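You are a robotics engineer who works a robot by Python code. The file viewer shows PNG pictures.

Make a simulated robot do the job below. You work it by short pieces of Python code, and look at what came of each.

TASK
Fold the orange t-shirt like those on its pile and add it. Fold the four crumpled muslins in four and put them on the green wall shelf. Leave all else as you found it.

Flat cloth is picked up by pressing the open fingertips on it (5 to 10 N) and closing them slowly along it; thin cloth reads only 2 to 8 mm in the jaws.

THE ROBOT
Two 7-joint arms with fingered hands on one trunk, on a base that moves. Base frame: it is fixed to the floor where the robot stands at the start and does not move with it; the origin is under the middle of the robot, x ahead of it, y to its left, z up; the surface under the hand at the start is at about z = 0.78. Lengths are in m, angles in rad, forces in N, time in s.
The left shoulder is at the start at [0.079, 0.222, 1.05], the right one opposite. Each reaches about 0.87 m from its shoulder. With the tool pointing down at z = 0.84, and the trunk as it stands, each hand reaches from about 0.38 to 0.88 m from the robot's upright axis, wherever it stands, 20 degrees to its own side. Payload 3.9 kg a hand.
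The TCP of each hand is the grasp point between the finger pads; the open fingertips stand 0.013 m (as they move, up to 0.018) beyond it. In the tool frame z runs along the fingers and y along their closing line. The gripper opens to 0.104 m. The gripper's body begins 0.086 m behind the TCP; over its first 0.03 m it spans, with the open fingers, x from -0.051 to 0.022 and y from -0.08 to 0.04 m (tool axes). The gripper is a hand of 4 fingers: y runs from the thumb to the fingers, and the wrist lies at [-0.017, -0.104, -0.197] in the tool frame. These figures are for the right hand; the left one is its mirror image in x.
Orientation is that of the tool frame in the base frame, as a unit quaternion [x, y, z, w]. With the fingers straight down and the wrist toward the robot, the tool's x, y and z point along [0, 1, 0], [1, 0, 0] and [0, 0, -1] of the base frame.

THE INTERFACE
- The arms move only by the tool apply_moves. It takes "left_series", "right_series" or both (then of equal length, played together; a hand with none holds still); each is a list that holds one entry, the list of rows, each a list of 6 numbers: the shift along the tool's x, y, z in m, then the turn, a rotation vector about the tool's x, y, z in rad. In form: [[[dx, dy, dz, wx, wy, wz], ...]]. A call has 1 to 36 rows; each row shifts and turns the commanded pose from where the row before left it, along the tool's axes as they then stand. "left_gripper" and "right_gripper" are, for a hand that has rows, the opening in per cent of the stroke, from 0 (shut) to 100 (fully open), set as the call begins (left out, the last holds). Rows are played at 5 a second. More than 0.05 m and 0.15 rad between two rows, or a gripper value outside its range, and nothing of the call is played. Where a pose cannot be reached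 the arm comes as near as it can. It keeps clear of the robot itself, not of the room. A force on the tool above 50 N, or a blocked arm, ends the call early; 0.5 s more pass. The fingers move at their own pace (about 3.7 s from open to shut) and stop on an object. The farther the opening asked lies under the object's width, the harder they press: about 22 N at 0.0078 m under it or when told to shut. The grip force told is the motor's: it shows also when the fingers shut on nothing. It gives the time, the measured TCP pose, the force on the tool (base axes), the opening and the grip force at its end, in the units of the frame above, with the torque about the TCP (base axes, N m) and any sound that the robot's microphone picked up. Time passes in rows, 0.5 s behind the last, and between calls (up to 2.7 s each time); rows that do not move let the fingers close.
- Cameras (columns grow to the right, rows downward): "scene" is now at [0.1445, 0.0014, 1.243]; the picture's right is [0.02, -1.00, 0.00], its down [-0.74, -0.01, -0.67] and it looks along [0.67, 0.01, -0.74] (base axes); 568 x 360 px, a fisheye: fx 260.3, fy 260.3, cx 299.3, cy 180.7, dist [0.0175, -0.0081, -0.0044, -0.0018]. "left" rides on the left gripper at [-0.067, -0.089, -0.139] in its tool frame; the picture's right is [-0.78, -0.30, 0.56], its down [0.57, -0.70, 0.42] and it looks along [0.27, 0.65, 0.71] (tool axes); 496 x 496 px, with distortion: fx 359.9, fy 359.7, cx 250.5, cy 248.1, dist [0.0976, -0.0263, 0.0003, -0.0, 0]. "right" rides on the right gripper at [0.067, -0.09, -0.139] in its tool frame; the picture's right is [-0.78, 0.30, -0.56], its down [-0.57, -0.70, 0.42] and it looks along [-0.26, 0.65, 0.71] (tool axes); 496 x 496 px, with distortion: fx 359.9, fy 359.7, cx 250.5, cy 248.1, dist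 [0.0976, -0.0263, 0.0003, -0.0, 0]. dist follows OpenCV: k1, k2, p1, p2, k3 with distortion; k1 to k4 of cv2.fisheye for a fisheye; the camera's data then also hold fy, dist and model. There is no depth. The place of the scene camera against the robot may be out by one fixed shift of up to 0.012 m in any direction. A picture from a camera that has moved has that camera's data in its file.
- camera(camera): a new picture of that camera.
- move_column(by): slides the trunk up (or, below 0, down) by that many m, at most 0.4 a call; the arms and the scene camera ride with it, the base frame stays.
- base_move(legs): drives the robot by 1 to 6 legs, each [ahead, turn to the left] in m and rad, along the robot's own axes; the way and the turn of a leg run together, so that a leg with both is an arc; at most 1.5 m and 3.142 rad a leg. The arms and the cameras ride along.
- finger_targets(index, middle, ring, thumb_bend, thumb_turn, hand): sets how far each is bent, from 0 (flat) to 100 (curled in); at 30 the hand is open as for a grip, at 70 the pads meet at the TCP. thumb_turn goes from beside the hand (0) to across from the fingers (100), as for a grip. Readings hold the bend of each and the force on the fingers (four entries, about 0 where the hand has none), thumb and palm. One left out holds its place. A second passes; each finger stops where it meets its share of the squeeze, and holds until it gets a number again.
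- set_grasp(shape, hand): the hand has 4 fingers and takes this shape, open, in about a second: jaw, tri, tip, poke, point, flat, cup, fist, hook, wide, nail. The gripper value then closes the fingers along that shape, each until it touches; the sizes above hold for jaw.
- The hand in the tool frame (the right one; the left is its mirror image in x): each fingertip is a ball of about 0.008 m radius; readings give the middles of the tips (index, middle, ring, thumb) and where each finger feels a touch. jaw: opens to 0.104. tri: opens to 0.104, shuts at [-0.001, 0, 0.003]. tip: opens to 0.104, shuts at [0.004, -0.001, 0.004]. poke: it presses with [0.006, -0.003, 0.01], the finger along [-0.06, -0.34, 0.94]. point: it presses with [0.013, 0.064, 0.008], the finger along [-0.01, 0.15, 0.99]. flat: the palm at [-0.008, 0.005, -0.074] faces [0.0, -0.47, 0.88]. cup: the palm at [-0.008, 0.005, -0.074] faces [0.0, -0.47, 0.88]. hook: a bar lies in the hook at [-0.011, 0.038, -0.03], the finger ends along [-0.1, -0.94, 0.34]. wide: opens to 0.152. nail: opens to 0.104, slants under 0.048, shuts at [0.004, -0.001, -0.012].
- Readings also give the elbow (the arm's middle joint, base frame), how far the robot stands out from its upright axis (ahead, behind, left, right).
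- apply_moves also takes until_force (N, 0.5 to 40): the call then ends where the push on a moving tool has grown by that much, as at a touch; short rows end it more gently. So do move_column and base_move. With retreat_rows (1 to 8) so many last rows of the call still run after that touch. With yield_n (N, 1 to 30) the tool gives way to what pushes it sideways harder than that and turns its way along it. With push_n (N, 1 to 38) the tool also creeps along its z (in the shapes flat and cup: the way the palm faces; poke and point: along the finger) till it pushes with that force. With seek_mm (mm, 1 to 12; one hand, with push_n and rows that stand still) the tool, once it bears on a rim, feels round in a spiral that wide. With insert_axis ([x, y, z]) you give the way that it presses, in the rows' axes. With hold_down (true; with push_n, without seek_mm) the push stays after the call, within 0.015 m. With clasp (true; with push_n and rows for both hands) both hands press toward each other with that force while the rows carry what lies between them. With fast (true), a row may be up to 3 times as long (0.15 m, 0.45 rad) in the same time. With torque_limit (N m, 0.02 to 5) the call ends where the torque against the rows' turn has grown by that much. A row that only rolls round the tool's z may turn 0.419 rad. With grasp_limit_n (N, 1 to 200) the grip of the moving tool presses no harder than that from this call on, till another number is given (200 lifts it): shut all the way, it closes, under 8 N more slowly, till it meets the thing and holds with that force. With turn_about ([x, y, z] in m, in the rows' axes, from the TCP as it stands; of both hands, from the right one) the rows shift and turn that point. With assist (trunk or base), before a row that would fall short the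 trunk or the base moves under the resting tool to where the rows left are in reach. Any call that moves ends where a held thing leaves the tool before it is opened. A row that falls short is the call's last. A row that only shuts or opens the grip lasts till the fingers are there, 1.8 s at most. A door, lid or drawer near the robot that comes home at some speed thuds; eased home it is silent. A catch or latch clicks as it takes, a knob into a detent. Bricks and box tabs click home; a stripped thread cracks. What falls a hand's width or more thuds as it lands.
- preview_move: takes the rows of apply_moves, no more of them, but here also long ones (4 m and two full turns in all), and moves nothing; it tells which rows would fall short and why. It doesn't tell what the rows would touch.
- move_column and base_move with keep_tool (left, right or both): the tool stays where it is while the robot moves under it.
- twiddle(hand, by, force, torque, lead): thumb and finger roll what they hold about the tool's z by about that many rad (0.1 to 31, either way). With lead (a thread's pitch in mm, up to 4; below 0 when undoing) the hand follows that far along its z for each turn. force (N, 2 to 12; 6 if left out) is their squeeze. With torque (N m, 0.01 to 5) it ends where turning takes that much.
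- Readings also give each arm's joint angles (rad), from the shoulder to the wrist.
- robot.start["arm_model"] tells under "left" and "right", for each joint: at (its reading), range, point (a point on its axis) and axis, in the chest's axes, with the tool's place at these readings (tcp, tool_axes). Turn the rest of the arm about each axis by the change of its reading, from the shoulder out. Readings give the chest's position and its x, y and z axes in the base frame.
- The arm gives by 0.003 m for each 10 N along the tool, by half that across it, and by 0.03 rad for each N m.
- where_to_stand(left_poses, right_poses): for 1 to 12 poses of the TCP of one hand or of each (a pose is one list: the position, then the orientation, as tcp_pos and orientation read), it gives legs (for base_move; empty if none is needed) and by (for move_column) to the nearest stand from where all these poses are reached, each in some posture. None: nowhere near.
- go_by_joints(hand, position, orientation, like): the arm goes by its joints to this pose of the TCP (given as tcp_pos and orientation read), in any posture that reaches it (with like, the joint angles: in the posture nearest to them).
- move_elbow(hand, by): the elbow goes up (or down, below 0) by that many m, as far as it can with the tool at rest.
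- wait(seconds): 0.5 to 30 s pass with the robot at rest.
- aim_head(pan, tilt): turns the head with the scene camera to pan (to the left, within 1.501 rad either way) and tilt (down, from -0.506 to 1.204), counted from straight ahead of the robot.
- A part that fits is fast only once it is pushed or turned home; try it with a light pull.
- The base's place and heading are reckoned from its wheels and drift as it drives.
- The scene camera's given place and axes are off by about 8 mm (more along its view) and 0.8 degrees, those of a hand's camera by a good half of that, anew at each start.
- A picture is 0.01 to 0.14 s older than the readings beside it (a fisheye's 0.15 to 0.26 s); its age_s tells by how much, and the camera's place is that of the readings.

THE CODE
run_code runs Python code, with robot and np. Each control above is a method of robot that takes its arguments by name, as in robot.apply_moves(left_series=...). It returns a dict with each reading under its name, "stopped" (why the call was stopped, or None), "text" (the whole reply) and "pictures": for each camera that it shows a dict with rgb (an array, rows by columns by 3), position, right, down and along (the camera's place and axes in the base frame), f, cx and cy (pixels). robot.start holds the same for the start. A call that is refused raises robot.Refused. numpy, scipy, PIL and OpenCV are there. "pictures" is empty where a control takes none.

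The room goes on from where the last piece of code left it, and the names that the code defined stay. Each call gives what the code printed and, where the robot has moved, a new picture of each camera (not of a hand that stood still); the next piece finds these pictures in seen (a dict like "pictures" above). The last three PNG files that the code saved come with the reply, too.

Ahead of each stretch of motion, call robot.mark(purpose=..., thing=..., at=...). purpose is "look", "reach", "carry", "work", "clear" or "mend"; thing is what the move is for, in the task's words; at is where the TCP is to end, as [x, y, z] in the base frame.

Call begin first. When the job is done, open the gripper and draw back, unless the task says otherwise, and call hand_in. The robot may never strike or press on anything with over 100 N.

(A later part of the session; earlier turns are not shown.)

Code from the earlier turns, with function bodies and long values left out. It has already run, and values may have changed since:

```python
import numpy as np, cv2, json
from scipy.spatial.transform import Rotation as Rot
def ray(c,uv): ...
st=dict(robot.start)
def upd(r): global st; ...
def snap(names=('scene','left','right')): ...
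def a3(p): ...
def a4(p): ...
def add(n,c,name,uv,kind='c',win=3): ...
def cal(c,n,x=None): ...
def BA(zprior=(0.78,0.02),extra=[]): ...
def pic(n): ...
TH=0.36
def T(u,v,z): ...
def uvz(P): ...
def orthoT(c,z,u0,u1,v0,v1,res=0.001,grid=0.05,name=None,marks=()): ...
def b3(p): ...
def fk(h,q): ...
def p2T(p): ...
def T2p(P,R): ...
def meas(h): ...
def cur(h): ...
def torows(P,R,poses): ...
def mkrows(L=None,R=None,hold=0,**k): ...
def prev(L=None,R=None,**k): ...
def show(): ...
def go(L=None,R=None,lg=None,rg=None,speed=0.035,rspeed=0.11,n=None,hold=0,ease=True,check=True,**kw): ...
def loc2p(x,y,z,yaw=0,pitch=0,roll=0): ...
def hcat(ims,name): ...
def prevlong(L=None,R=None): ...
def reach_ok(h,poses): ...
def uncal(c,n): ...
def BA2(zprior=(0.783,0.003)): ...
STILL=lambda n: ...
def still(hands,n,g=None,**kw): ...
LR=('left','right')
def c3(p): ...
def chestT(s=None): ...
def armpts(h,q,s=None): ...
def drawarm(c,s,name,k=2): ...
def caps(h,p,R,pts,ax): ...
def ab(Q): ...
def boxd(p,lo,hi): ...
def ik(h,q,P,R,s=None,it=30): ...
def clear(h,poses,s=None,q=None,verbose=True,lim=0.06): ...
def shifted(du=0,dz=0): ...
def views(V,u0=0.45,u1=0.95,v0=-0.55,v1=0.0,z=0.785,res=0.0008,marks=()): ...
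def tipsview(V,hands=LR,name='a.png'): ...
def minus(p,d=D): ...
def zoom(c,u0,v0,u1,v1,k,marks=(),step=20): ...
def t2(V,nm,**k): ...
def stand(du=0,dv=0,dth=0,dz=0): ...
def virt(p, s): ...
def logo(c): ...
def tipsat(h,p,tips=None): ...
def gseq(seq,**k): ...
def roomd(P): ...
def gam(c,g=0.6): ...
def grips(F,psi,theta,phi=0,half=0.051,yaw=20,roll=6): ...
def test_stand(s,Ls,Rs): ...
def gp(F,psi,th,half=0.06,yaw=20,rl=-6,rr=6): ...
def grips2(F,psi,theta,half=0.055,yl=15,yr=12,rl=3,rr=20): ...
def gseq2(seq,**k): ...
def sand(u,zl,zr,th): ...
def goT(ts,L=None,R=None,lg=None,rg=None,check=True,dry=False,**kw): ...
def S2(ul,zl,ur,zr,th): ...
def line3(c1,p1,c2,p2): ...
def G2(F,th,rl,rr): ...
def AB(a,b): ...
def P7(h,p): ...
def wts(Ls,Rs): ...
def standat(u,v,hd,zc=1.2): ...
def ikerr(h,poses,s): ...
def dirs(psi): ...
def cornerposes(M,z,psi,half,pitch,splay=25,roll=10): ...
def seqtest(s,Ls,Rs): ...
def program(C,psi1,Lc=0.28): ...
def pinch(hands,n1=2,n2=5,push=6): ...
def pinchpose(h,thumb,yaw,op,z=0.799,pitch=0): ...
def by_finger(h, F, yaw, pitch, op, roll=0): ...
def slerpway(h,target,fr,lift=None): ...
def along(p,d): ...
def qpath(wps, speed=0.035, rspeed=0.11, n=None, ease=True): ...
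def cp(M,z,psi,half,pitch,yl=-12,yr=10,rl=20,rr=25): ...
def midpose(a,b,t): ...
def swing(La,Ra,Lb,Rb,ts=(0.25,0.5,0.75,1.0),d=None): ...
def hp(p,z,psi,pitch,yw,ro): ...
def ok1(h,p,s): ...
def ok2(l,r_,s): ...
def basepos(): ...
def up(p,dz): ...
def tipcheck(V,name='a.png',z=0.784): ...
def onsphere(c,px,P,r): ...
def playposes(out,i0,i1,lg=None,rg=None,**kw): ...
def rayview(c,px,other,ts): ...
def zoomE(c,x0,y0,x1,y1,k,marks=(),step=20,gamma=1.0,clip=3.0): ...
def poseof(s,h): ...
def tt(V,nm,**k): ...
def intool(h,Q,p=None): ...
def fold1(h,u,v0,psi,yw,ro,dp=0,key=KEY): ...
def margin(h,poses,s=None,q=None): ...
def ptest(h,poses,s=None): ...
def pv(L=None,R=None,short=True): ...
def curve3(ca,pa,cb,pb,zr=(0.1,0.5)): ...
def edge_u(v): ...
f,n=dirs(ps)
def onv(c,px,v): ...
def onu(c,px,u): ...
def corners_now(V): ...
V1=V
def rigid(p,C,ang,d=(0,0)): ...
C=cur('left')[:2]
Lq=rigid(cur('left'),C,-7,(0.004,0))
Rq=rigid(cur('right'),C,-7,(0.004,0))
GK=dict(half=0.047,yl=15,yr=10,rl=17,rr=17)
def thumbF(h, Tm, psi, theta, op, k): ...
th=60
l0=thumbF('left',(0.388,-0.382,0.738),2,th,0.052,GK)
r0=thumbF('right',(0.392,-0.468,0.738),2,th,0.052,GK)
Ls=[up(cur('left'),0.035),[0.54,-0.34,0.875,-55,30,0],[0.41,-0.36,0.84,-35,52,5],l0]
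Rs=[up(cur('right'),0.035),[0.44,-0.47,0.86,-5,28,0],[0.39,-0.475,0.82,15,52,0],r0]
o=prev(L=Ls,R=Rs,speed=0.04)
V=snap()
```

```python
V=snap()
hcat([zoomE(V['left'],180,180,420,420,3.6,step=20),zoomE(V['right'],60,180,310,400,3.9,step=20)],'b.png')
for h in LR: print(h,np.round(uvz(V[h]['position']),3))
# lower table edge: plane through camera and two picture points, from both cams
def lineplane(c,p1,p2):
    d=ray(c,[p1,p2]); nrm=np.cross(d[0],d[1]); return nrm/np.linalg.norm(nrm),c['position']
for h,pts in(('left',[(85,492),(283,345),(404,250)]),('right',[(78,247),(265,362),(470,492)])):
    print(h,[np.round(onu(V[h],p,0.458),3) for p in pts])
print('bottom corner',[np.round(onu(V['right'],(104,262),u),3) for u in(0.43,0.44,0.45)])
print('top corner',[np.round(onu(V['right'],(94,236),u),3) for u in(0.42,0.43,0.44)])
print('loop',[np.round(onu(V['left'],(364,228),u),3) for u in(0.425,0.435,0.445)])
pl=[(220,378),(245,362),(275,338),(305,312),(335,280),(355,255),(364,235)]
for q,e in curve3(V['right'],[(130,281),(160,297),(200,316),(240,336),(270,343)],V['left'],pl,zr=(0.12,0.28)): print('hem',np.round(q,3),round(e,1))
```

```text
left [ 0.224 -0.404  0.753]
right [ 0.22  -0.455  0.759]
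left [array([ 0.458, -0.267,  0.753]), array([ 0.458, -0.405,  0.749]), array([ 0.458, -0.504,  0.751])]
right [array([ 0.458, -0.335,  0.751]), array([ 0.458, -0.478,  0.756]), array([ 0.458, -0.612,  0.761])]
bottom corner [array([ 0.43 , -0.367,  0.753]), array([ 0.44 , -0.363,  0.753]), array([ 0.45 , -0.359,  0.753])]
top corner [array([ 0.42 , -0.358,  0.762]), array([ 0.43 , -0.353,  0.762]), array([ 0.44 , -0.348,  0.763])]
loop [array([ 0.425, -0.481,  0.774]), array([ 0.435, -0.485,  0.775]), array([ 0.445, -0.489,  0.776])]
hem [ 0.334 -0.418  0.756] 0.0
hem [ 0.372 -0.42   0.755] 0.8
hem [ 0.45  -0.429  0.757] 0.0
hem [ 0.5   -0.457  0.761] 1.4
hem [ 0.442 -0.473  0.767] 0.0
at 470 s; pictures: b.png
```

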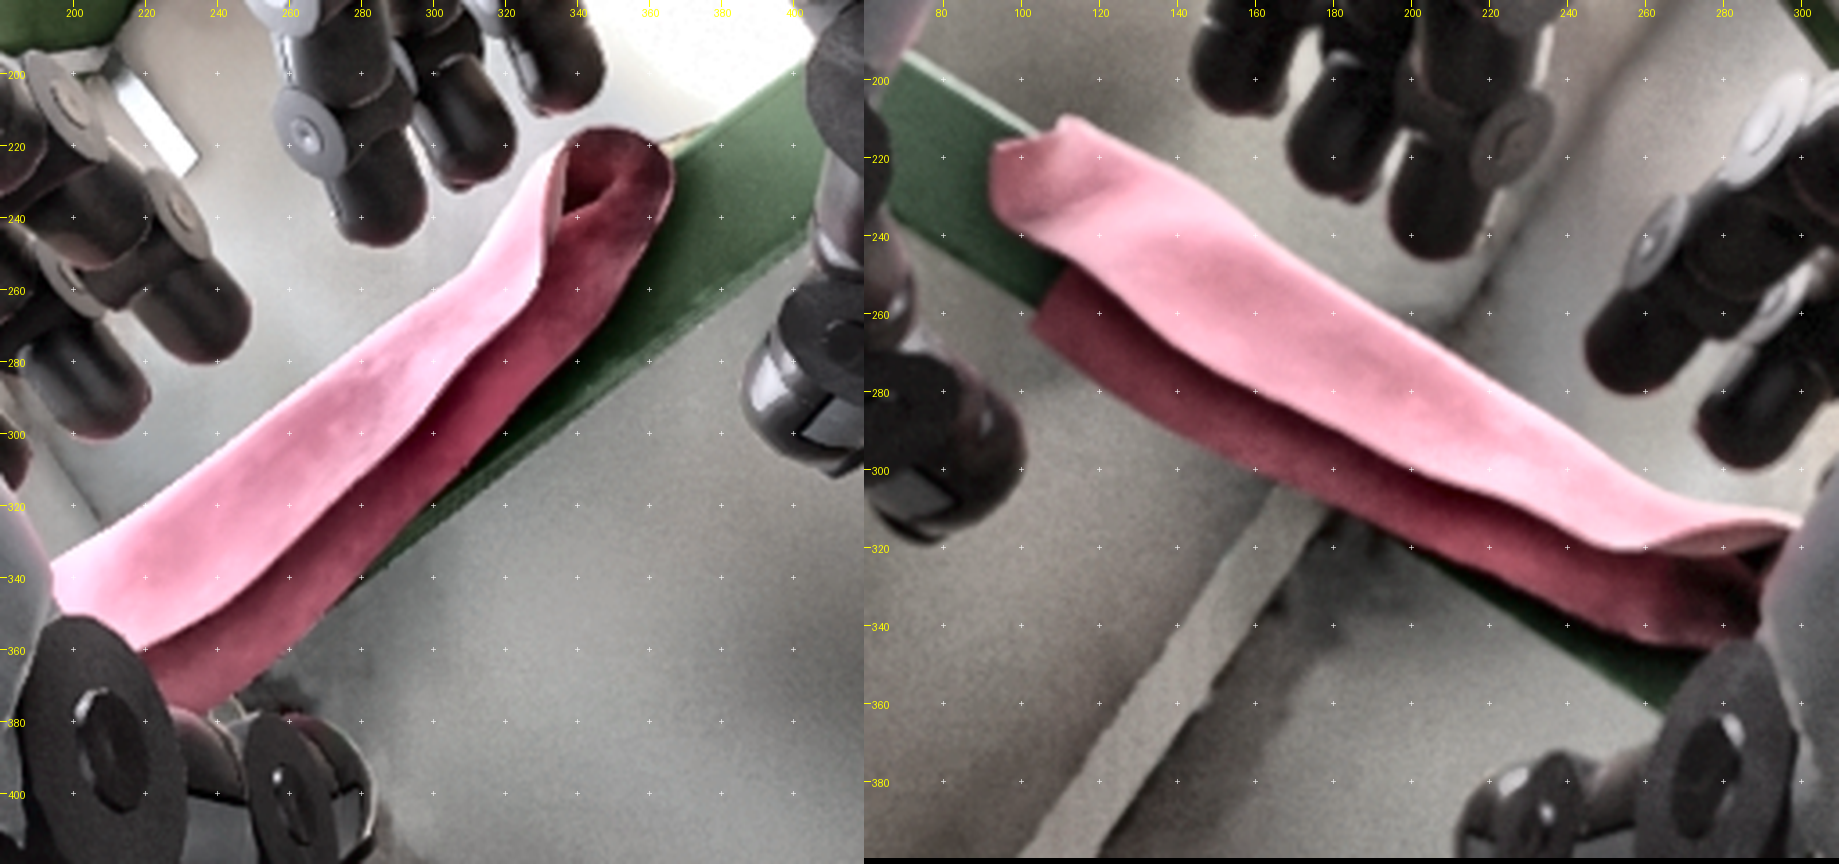

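```python
def scoop_poses(vl,vr,du,z,op,th=60,k=None):
    k=k or GK
    return thumbF('left',(edge_u(vl)+du,vl,z),2,th,op,k),thumbF('right',(edge_u(vr)+du,vr,z),2,th,op,k)
vl,vr=-0.380,-0.468
S=[scoop_poses(vl,vr,du,z,0.057) for du,z in((-0.03,0.736),(-0.006,0.737),(-0.011,0.748),(-0.012,0.763))]
Ls=[s[0] for s in S]; Rs=[s[1] for s in S]
print([np.round(tipsat('left',p,[[-0.01,0.036,0.004],[0.011,0.036,0.004],[0.033,0.037,0.001],[0,-0.037,0.002]]),3) for p in Ls[1:2]])
o=goT([0.6,1.2,1.6,2.0],L=Ls,R=Rs,dry=True)
goT([0.6,1.2,1.6,2.0],L=Ls,R=Rs,lg=56,rg=56)
V=snap(); show()
hcat([zoomE(V[h],0,100,496,496,1.7,step=40) for h in LR],'b.png')
print(np.round(tipsat('left',cur('left')),3),np.round(tipsat('right',cur('right')),3))
```

```text
[array([[ 0.481, -0.407,  0.799],
       [ 0.488, -0.387,  0.801],
       [ 0.493, -0.366,  0.805],
       [ 0.451, -0.38 ,  0.737]])]
['every row is in reach']
left [  0.4599  -0.3878   0.7971 -28.6175  60.6923   9.2945] F [0.1, 0.0, 0.5] open 0.0575 grip 0.0 ff [0.1, 0.1, 0.0, 0.0, 0.4, 0.1] elb [0.325 0.004 0.957] q [0.44, 0.485, -1.585, 1.463, -1.267, -1.531, 2.072]
right [ 0.4635 -0.461   0.7965 22.6878 61.3016 -1.0184] F [-0.2, -0.2, 0.0] open 0.0582 grip 0.2 ff [0.0, 0.0, 0.1, 0.0, 0.2, 0.0] elb [-0.056 -0.503  0.918] q [-0.23, 0.267, -0.429, 1.501, -0.51, 0.651, 0.614]
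clock 472.4 chest [0.1002, -0.2037, 1.1987] base [0.1006, -0.2045, -0.006]
[[ 0.477 -0.407  0.826]
 [ 0.483 -0.387  0.828]
 [ 0.487 -0.365  0.832]
 [ 0.445 -0.38   0.762]] [[ 0.479 -0.444  0.827]
 [ 0.487 -0.463  0.827]
 [ 0.492 -0.484  0.829]
 [ 0.449 -0.468  0.761]]
at 472 s; pictures: scene, right, left, b.png
```

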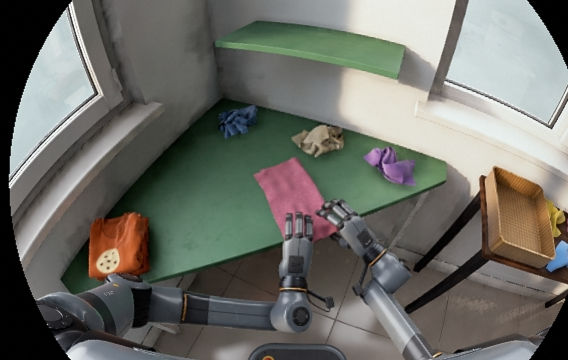

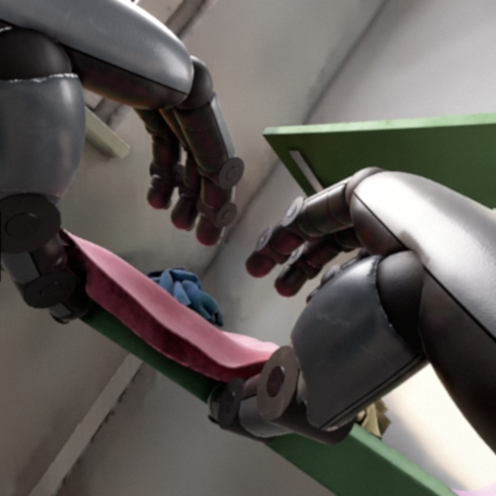

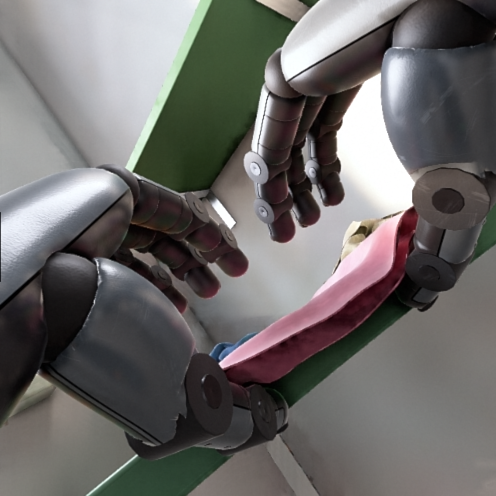

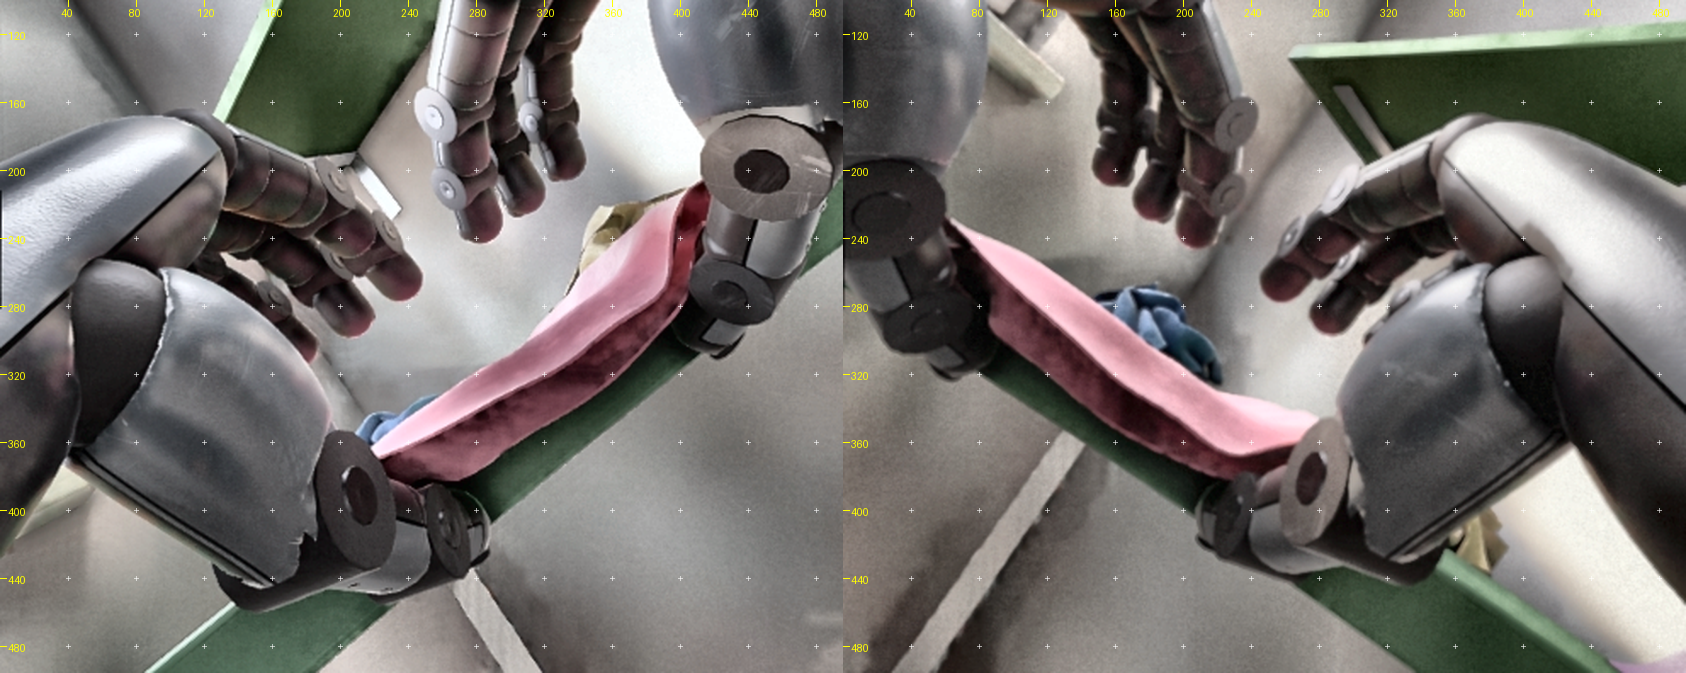

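```python
S=[scoop_poses(vl,vr,du,z,op) for du,z,op in((-0.0135,0.772,0.038),(-0.0135,0.779,0.016),(-0.013,0.783,0.0),(-0.013,0.783,0.0))]
goT([0.6,1.4,2.0,2.4],L=[s[0] for s in S],R=[s[1] for s in S],lg=0,rg=0)
V=snap(); show()
hcat([zoomE(V[h],0,100,496,496,1.7,step=40) for h in LR],'b.png')
print(np.round(tipsat('left',cur('left')),3),np.round(tipsat('right',cur('right')),3))
```

```text
left [  0.4462  -0.3815   0.7918 -29.3102  61.1197  10.6939] F [0.8, -0.7, 1.4] open 0.0 grip 22.0 ff [0.1, 0.1, 0.1, 0.0, 0.0, 0.0] elb [0.317 0.005 0.953] q [0.414, 0.473, -1.597, 1.454, -1.293, -1.562, 2.065]
right [ 0.4504 -0.4671  0.793  22.6411 61.3923 -0.9379] F [-0.1, 0.1, 0.9] open 0.0 grip 22.2 ff [0.0, 0.1, 0.0, 0.0, 0.0, 0.1] elb [-0.066 -0.504  0.921] q [-0.258, 0.283, -0.421, 1.511, -0.503, 0.677, 0.609]
clock 475.2 chest [0.0998, -0.2036, 1.1988] base [0.1006, -0.2045, -0.006]
[[ 0.451 -0.39   0.794]
 [ 0.457 -0.374  0.792]
 [ 0.457 -0.354  0.795]
 [ 0.446 -0.38   0.779]] [[ 0.451 -0.46   0.792]
 [ 0.46  -0.475  0.794]
 [ 0.463 -0.494  0.793]
 [ 0.448 -0.469  0.78 ]]
at 475 s; pictures: scene, right, left, b.png
```

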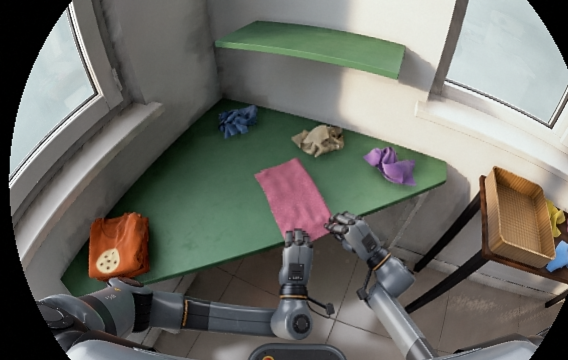

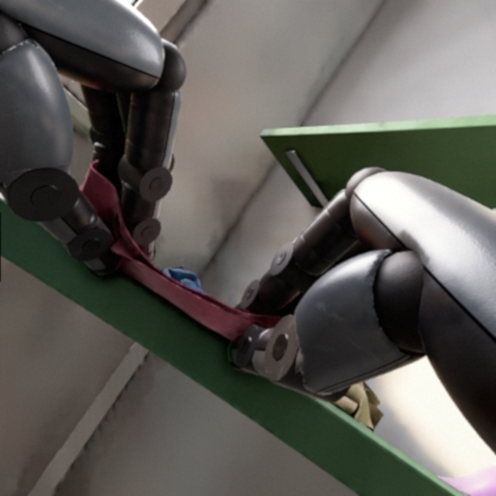

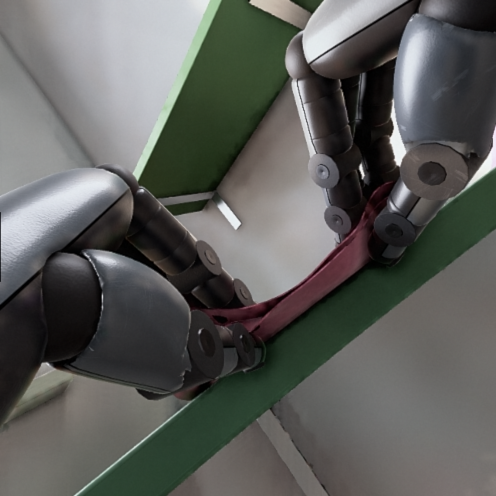

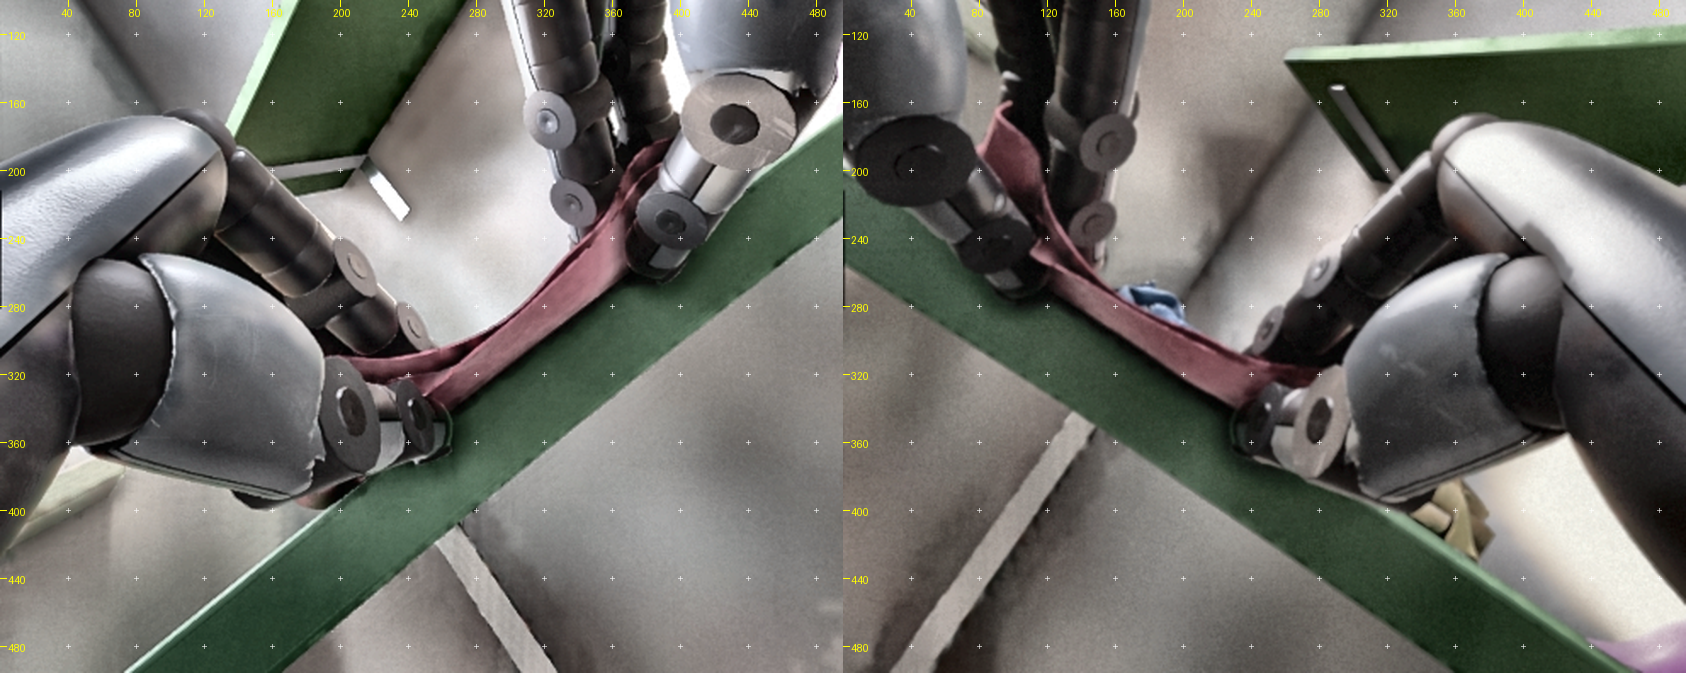

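```python
def pair(u,z,th,vm=None,half=None,psi=2,k=None):
    k=dict(k or GK); k['half']=half or HALF
    g=grips2((u,VM if vm is None else vm,z),psi,th,**k); return g['left'],g['right']
VM=(cur('left')[1]+cur('right')[1])/2; HALF=np.linalg.norm(np.array(cur('left')[:3])-cur('right')[:3])/2; print(VM,HALF)
for seq in ([(0.44,0.90,50),(0.43,1.0,38),(0.425,1.075,30),(0.43,1.03,30),(0.50,1.0,28),(0.57,0.93,26),(0.60,0.875,25)],
            [(0.46,0.90,50),(0.46,1.0,38),(0.45,1.08,25),(0.43,1.03,25),(0.50,1.0,25),(0.57,0.93,25),(0.60,0.875,25)]):
    G=[pair(*s) for s in seq]
    print(pv([g[0] for g in G],[g[1] for g in G]))
    print([ok2(*g,st) for g in G])
```

```text
-0.42432817266895195 0.042843348375214536
['every row is in reach']
['ok', 'ok', 'ok', 'ok', 'ok', 'ok', 'ok']
['every row is in reach']
['ok', 'ok', 'ok', 'ok', 'ok', 'ok', 'ok']
at 476 s; pictures: scene
```

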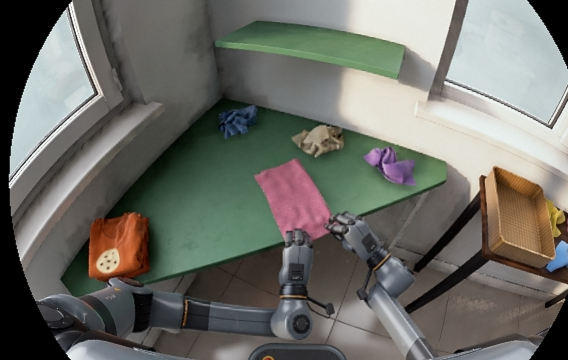

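```python
HALF=0.044
G=[pair(*s) for s in [(0.442,0.83,57),(0.44,0.91,48),(0.432,1.0,38),(0.425,1.075,30)]]
robot.mark(purpose='work',thing='pink muslin',at=list(T(0.425,VM,1.075)))
go(L=[g[0] for g in G],R=[g[1] for g in G],speed=0.028)
V=snap(); show()
hcat([zoomE(V[h],0,100,496,496,1.7,step=40) for h in LR],'b.png')
zoomE(V['scene'],240,130,440,330,4,step=20).save('a.png')
```

```text
left [  0.4242  -0.3804   1.0746 -15.268   33.3751  -7.9624] F [0.7, -0.3, 0.3] open 0.0 grip 22.0 ff [0.0, 0.1, 0.1, 0.0, 0.0, 0.0] elb [ 0.322 -0.039  0.95 ] q [0.438, 0.33, -1.096, 2.429, -0.639, -1.789, 1.108]
right [ 0.4255 -0.4689  1.0744 13.3079 32.412  11.1745] F [0.0, -0.1, 0.1] open 0.0 grip 21.4 ff [0.0, 0.1, 0.0, 0.0, 0.0, 0.0] elb [-0.039 -0.745  1.235] q [0.469, 1.709, -0.799, 2.513, -0.073, -0.246, 1.714]
clock 479.2 chest [0.1001, -0.2038, 1.1988] base [0.1006, -0.2045, -0.006]
at 479 s; pictures: scene, right, left, b.png, a.png
```

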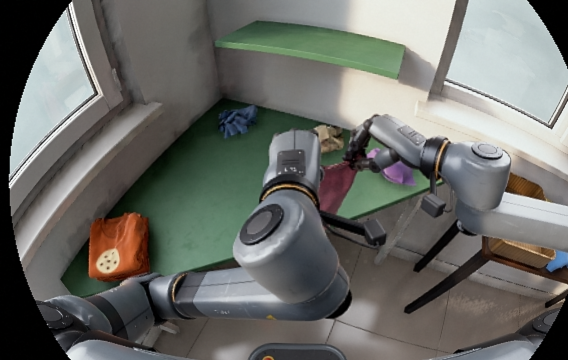

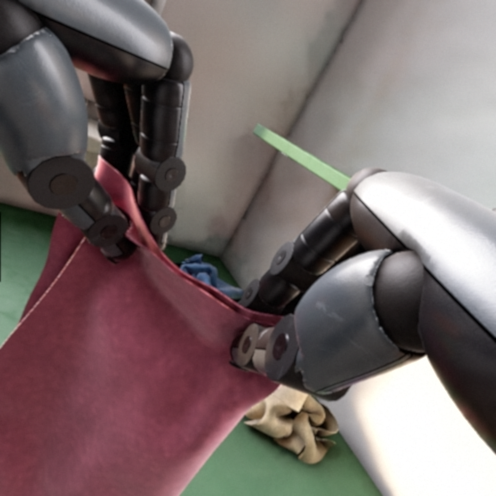

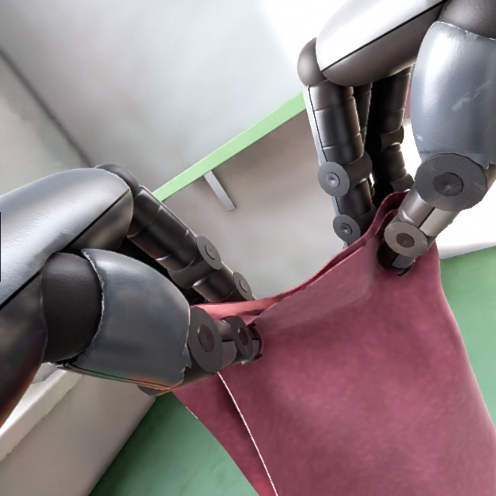

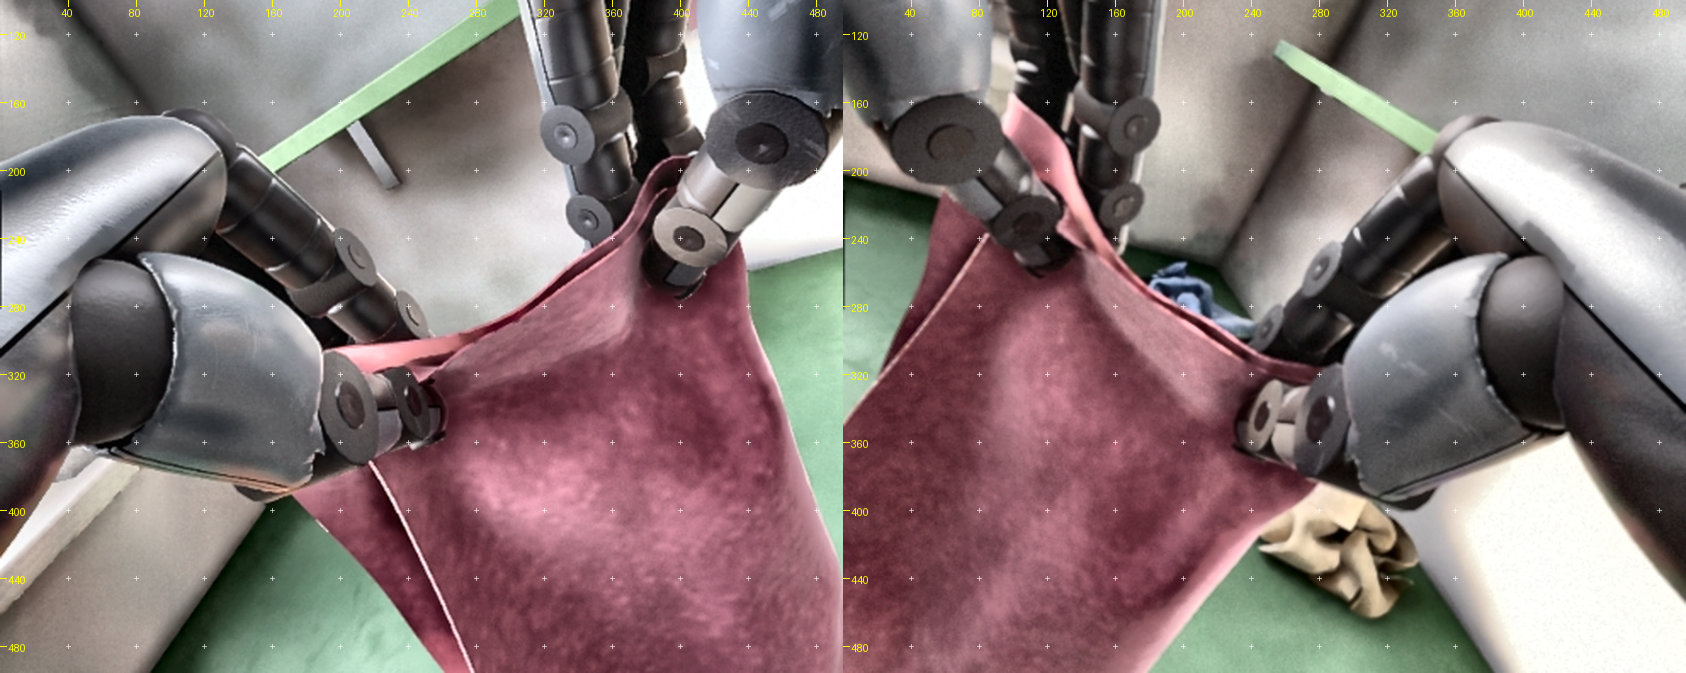

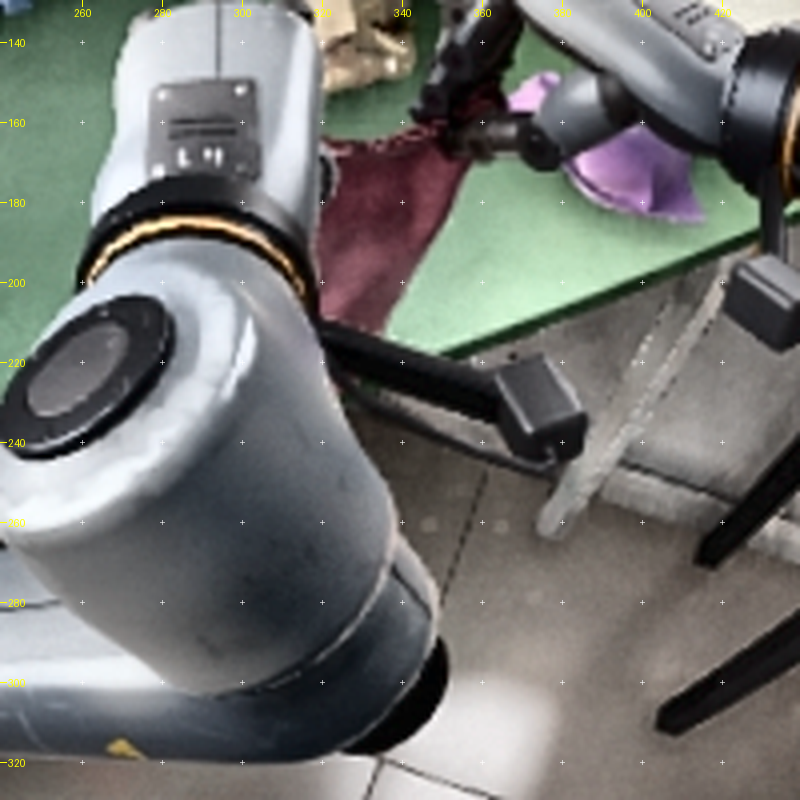

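```python
seq=[(0.414,1.05,26),(0.418,1.018,25),(0.47,1.014,25),(0.512,0.988,25),(0.56,0.935,25),(0.612,0.876,25)]
G=[pair(*s) for s in seq]
o=prev(L=[g[0] for g in G],R=[g[1] for g in G],speed=0.02)
robot.mark(purpose='work',thing='pink muslin',at=list(T(0.612,VM,0.876)))
go(L=[g[0] for g in G],R=[g[1] for g in G],speed=0.02)
V=snap(); show()
hcat([zoomE(V[h],0,100,496,496,1.7,step=40) for h in LR],'b.png')
orthoT(V['scene'],0.785,0.36,0.76,-0.56,-0.27,0.0005,0.02,'a.png',())
```

```text
18 rows: ['every row is in reach']
left [  0.6097  -0.3791   0.8758 -14.0044  28.4169  -9.8914] F [0.6, 0.1, 0.3] open 0.0 grip 22.0 ff [0.0, 0.0, 0.0, 0.1, 0.1, 0.0] elb [0.291 0.018 0.942] q [0.241, 0.442, -0.78, 1.815, -0.504, -0.963, 1.309]
right [ 0.6142 -0.468   0.8762 12.7185 27.7435 12.5073] F [0.2, -0.6, 0.1] open 0.0 grip 22.2 ff [0.0, 0.0, 0.0, 0.0, 0.0, 0.0] elb [ 0.142 -0.696  1.08 ] q [0.817, 0.867, -1.279, 1.573, -0.096, -0.129, 1.491]
clock 486.2 chest [0.1001, -0.2036, 1.1987] base [0.1006, -0.2045, -0.006]
at 486 s; pictures: scene, right, left, b.png, a.png
```

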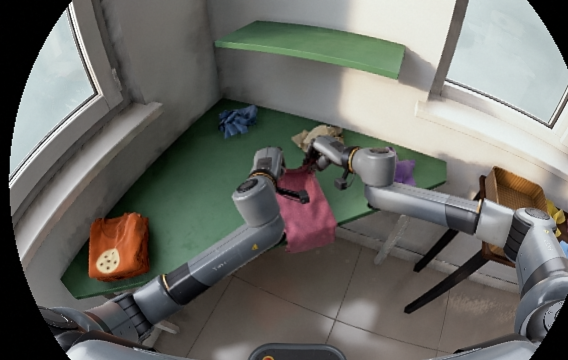

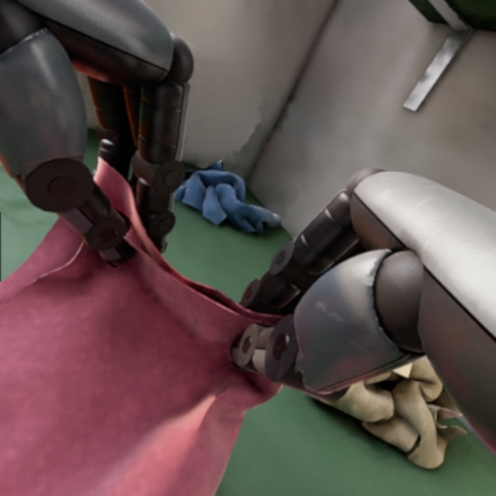

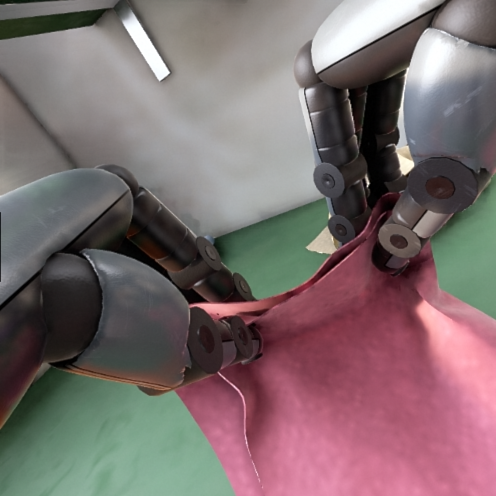

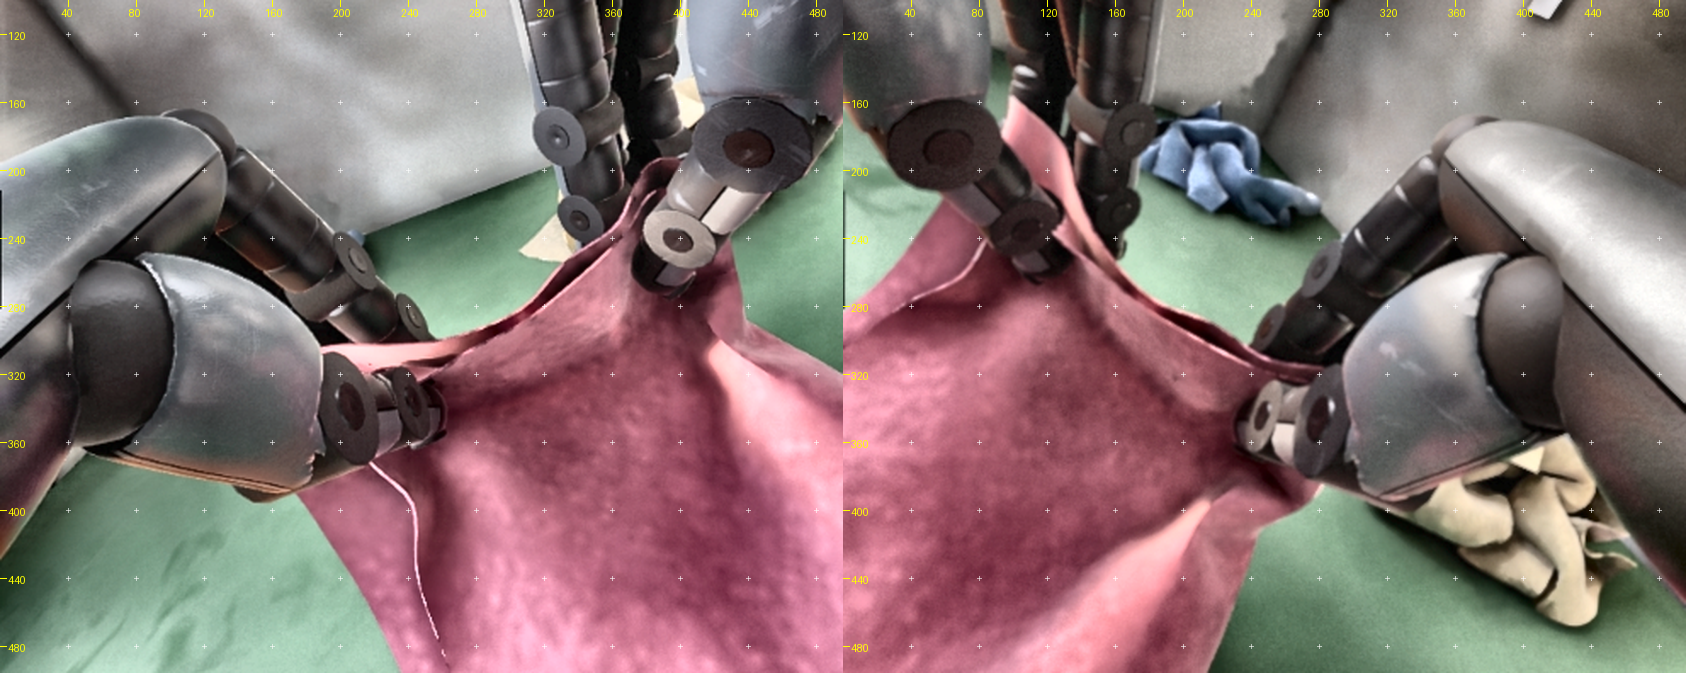

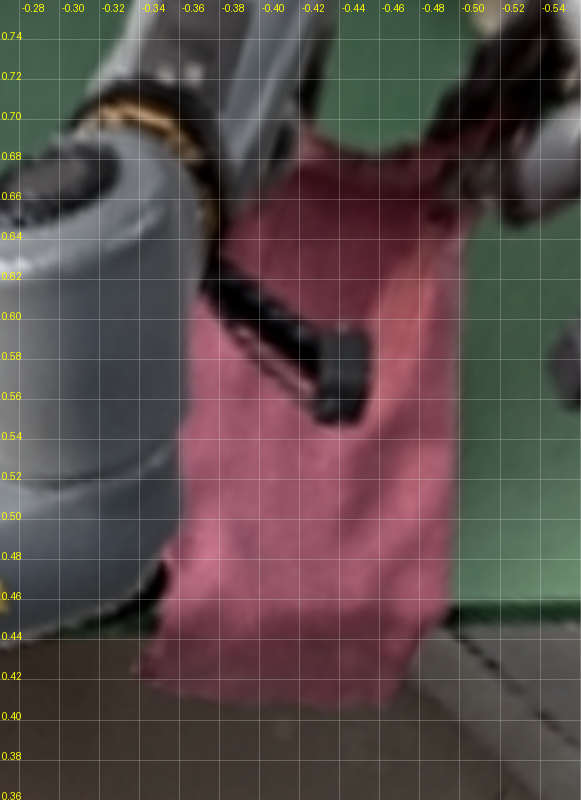

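```python
G=[pair(0.65,0.876,25)]
go(L=[g[0] for g in G],R=[g[1] for g in G],speed=0.013)
V=snap(); show()
orthoT(V['scene'],0.785,0.36,0.76,-0.56,-0.27,0.0005,0.02,'a.png',())
zoomE(V['scene'],260,190,360,270,9,step=10).save('b.png')
```

```text
left [  0.6487  -0.3804   0.875  -14.2496  28.2857  -9.3145] F [0.3, 0.0, 0.4] open 0.0 grip 22.5 ff [0.0, 0.0, 0.0, 0.1, 0.0, 0.1] elb [0.313 0.009 0.951] q [0.323, 0.447, -0.754, 1.712, -0.438, -0.913, 1.299]
right [ 0.6515 -0.4683  0.876  12.7308 27.5423 12.1247] F [-0.1, -0.5, -0.4] open 0.0 grip 22.3 ff [0.0, 0.0, 0.0, 0.0, 0.0, 0.0] elb [ 0.174 -0.68   1.085] q [0.909, 0.777, -1.33, 1.415, -0.033, -0.084, 1.478]
clock 488.2 chest [0.1001, -0.2035, 1.1989] base [0.1006, -0.2045, -0.006]
at 488 s; pictures: scene, right, left, a.png, b.png
```

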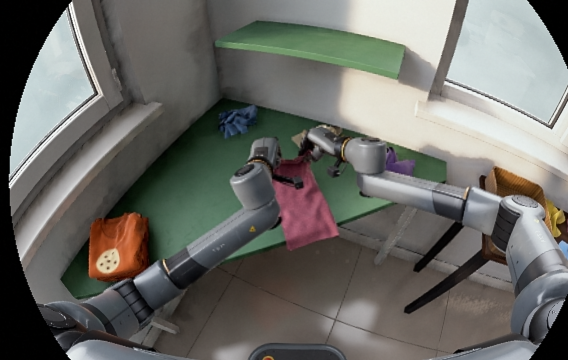

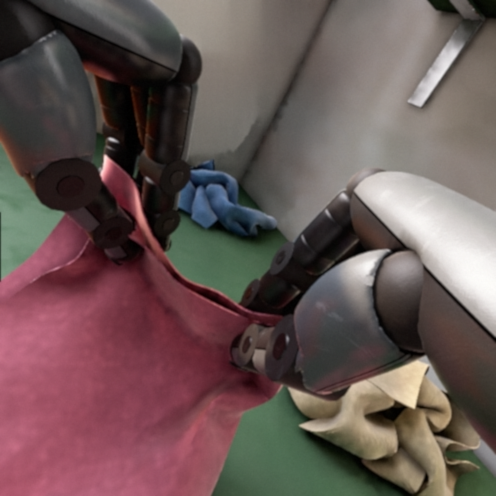

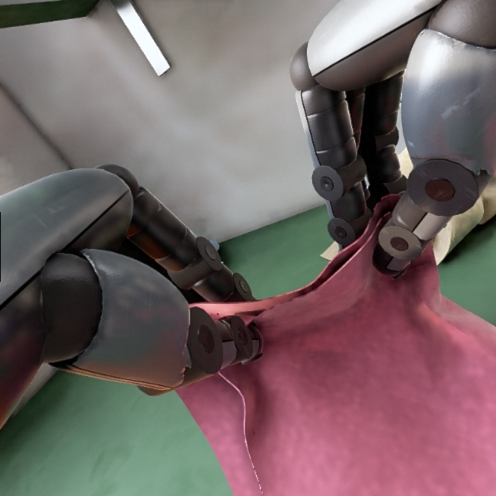

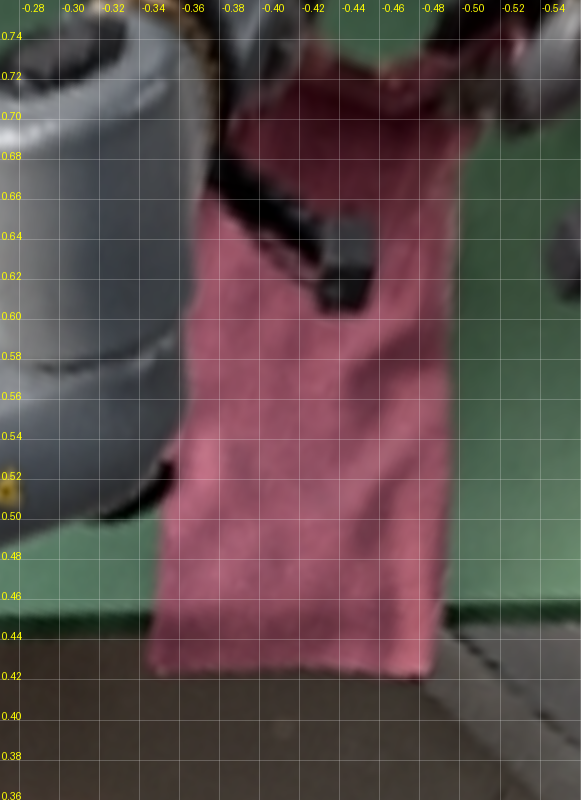

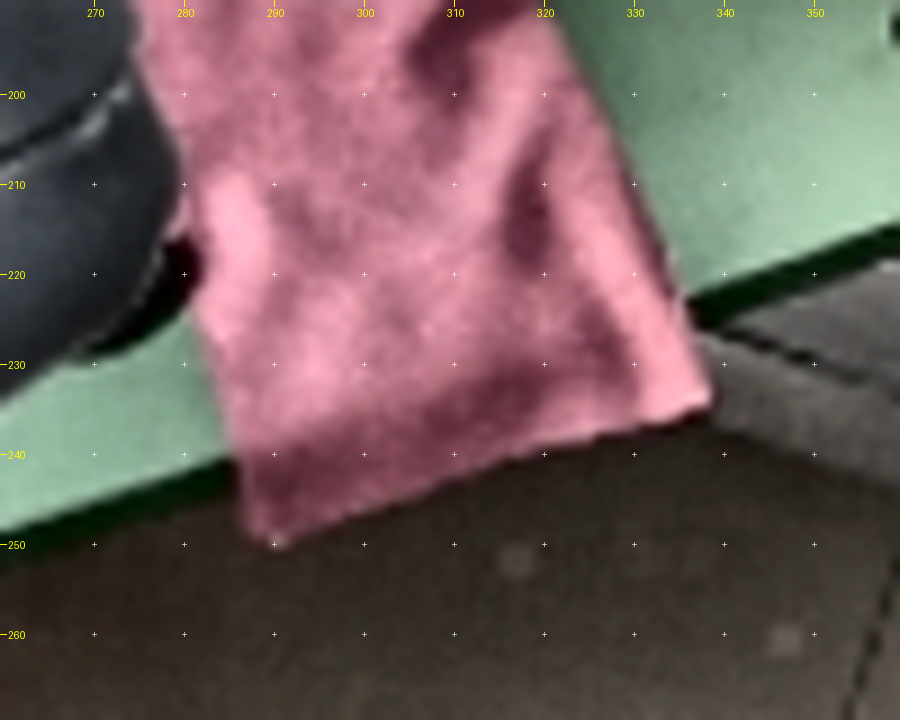

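```python
V=snap()
hcat([zoomE(V['left'],160,160,460,420,3.1,step=20),zoomE(V['right'],30,130,330,390,3.1,step=20)],'b.png')
def inpair(Q):
    Pm=(T(*cur('left')[:3])+T(*cur('right')[:3]))/2
    Rp=Rot.from_euler('ZY',[np.radians(2)+TH,-np.radians(25)]).as_matrix()
    return np.round(Rp.T@(T(*Q)-Pm),3)
pl=[(190,304),(230,305),(260,299),(290,289),(320,270),(345,240),(365,215),(385,195)]
for q,e in curve3(V['right'],[(128,195),(145,228),(165,258),(190,279),(220,293),(250,311),(275,315)],V['left'],pl,zr=(0.12,0.22)): print('hem',np.round(q,3),inpair(q),round(e,1))
```

```text
hem [ 0.658 -0.374  0.894] [0.016 0.05  0.013] 0.1
hem [ 0.663 -0.387  0.88 ] [ 0.015  0.036 -0.002] 0.1
hem [ 0.66  -0.406  0.873] [ 0.009  0.018 -0.006] 0.0
hem [ 0.606 -0.436  0.905] [-0.028 -0.011  0.046] 0.0
hem [ 0.623 -0.447  0.897] [-0.016 -0.021  0.031] 0.1
hem [ 0.673 -0.461  0.868] [ 0.017 -0.037 -0.016] 0.0
hem [ 0.636 -0.471  0.896] [-0.006 -0.046  0.025] 1.8
at 488 s; pictures: b.png
```

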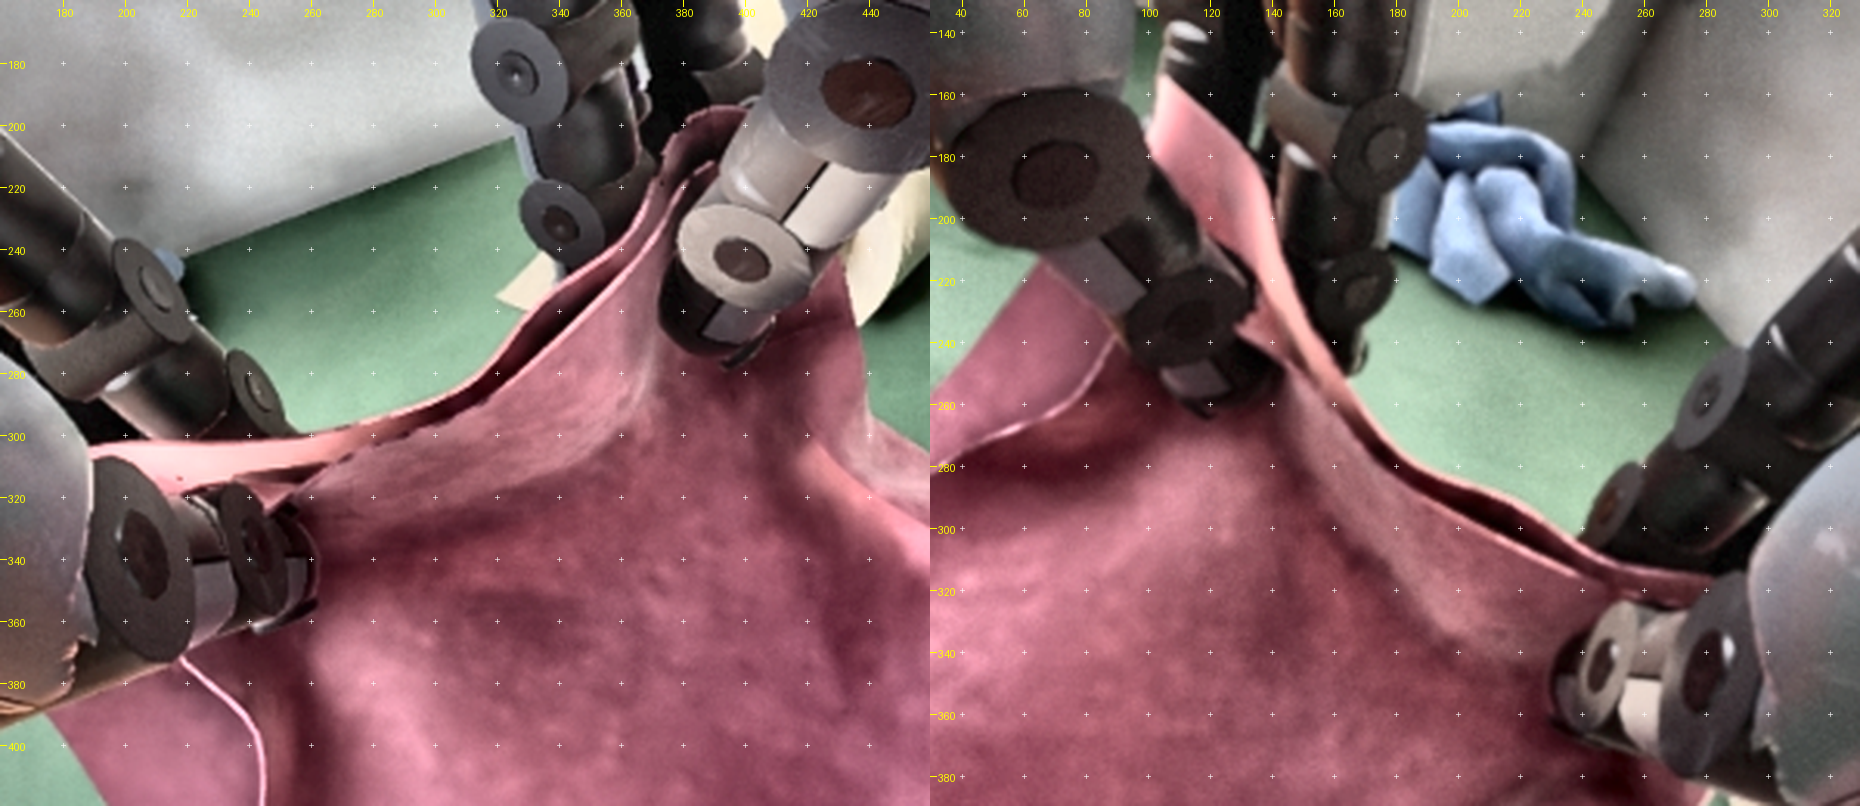

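```python
VM=-0.426
seq=[(0.657,0.876,25),(0.585,0.886,28),(0.532,0.868,35),(0.49,0.833,44),(0.465,0.811,50),(0.454,0.804,53)]
G=[pair(*s) for s in seq]
o=prev(L=[g[0] for g in G],R=[g[1] for g in G],speed=0.017); clear('left',o['left']); clear('right',o['right'])
robot.mark(purpose='work',thing='pink muslin',at=list(T(0.454,VM,0.804)))
go(L=[g[0] for g in G],R=[g[1] for g in G],speed=0.017)
V=snap(); show()
hcat([zoomE(V[h],0,100,496,496,1.7,step=40) for h in LR],'b.png')
orthoT(V['scene'],0.79,0.36,0.70,-0.56,-0.27,0.0005,0.02,'a.png',())
```

```text
16 rows: ['every row is in reach']
left ikerr 0.000 {'table': (0.049, 'thumb', 13)}
right ikerr 0.000 {'table': (0.046, 'thumb', 13)}
left [  0.4521  -0.3815   0.8047 -23.299   54.8626   3.2134] F [1.0, -1.0, 0.6] open 0.0 grip 22.3 ff [0.0, 0.0, 0.0, 0.0, 0.1, 0.0] elb [0.22  0.04  0.925] q [0.026, 0.428, -1.129, 1.581, -1.571, -1.141, 1.958]
right [ 0.4553 -0.4703  0.8046 18.6914 54.7574  3.5256] F [-0.4, 0.5, -0.3] open 0.0 grip 21.5 ff [0.0, 0.1, 0.0, 0.0, 0.0, 0.0] elb [-0.072 -0.521  0.926] q [-0.257, 0.349, -0.431, 1.614, -0.613, 0.515, 0.813]
clock 491.8 chest [0.0999, -0.2036, 1.1986] base [0.1006, -0.2045, -0.006]
at 492 s; pictures: scene, right, left, b.png, a.png
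```

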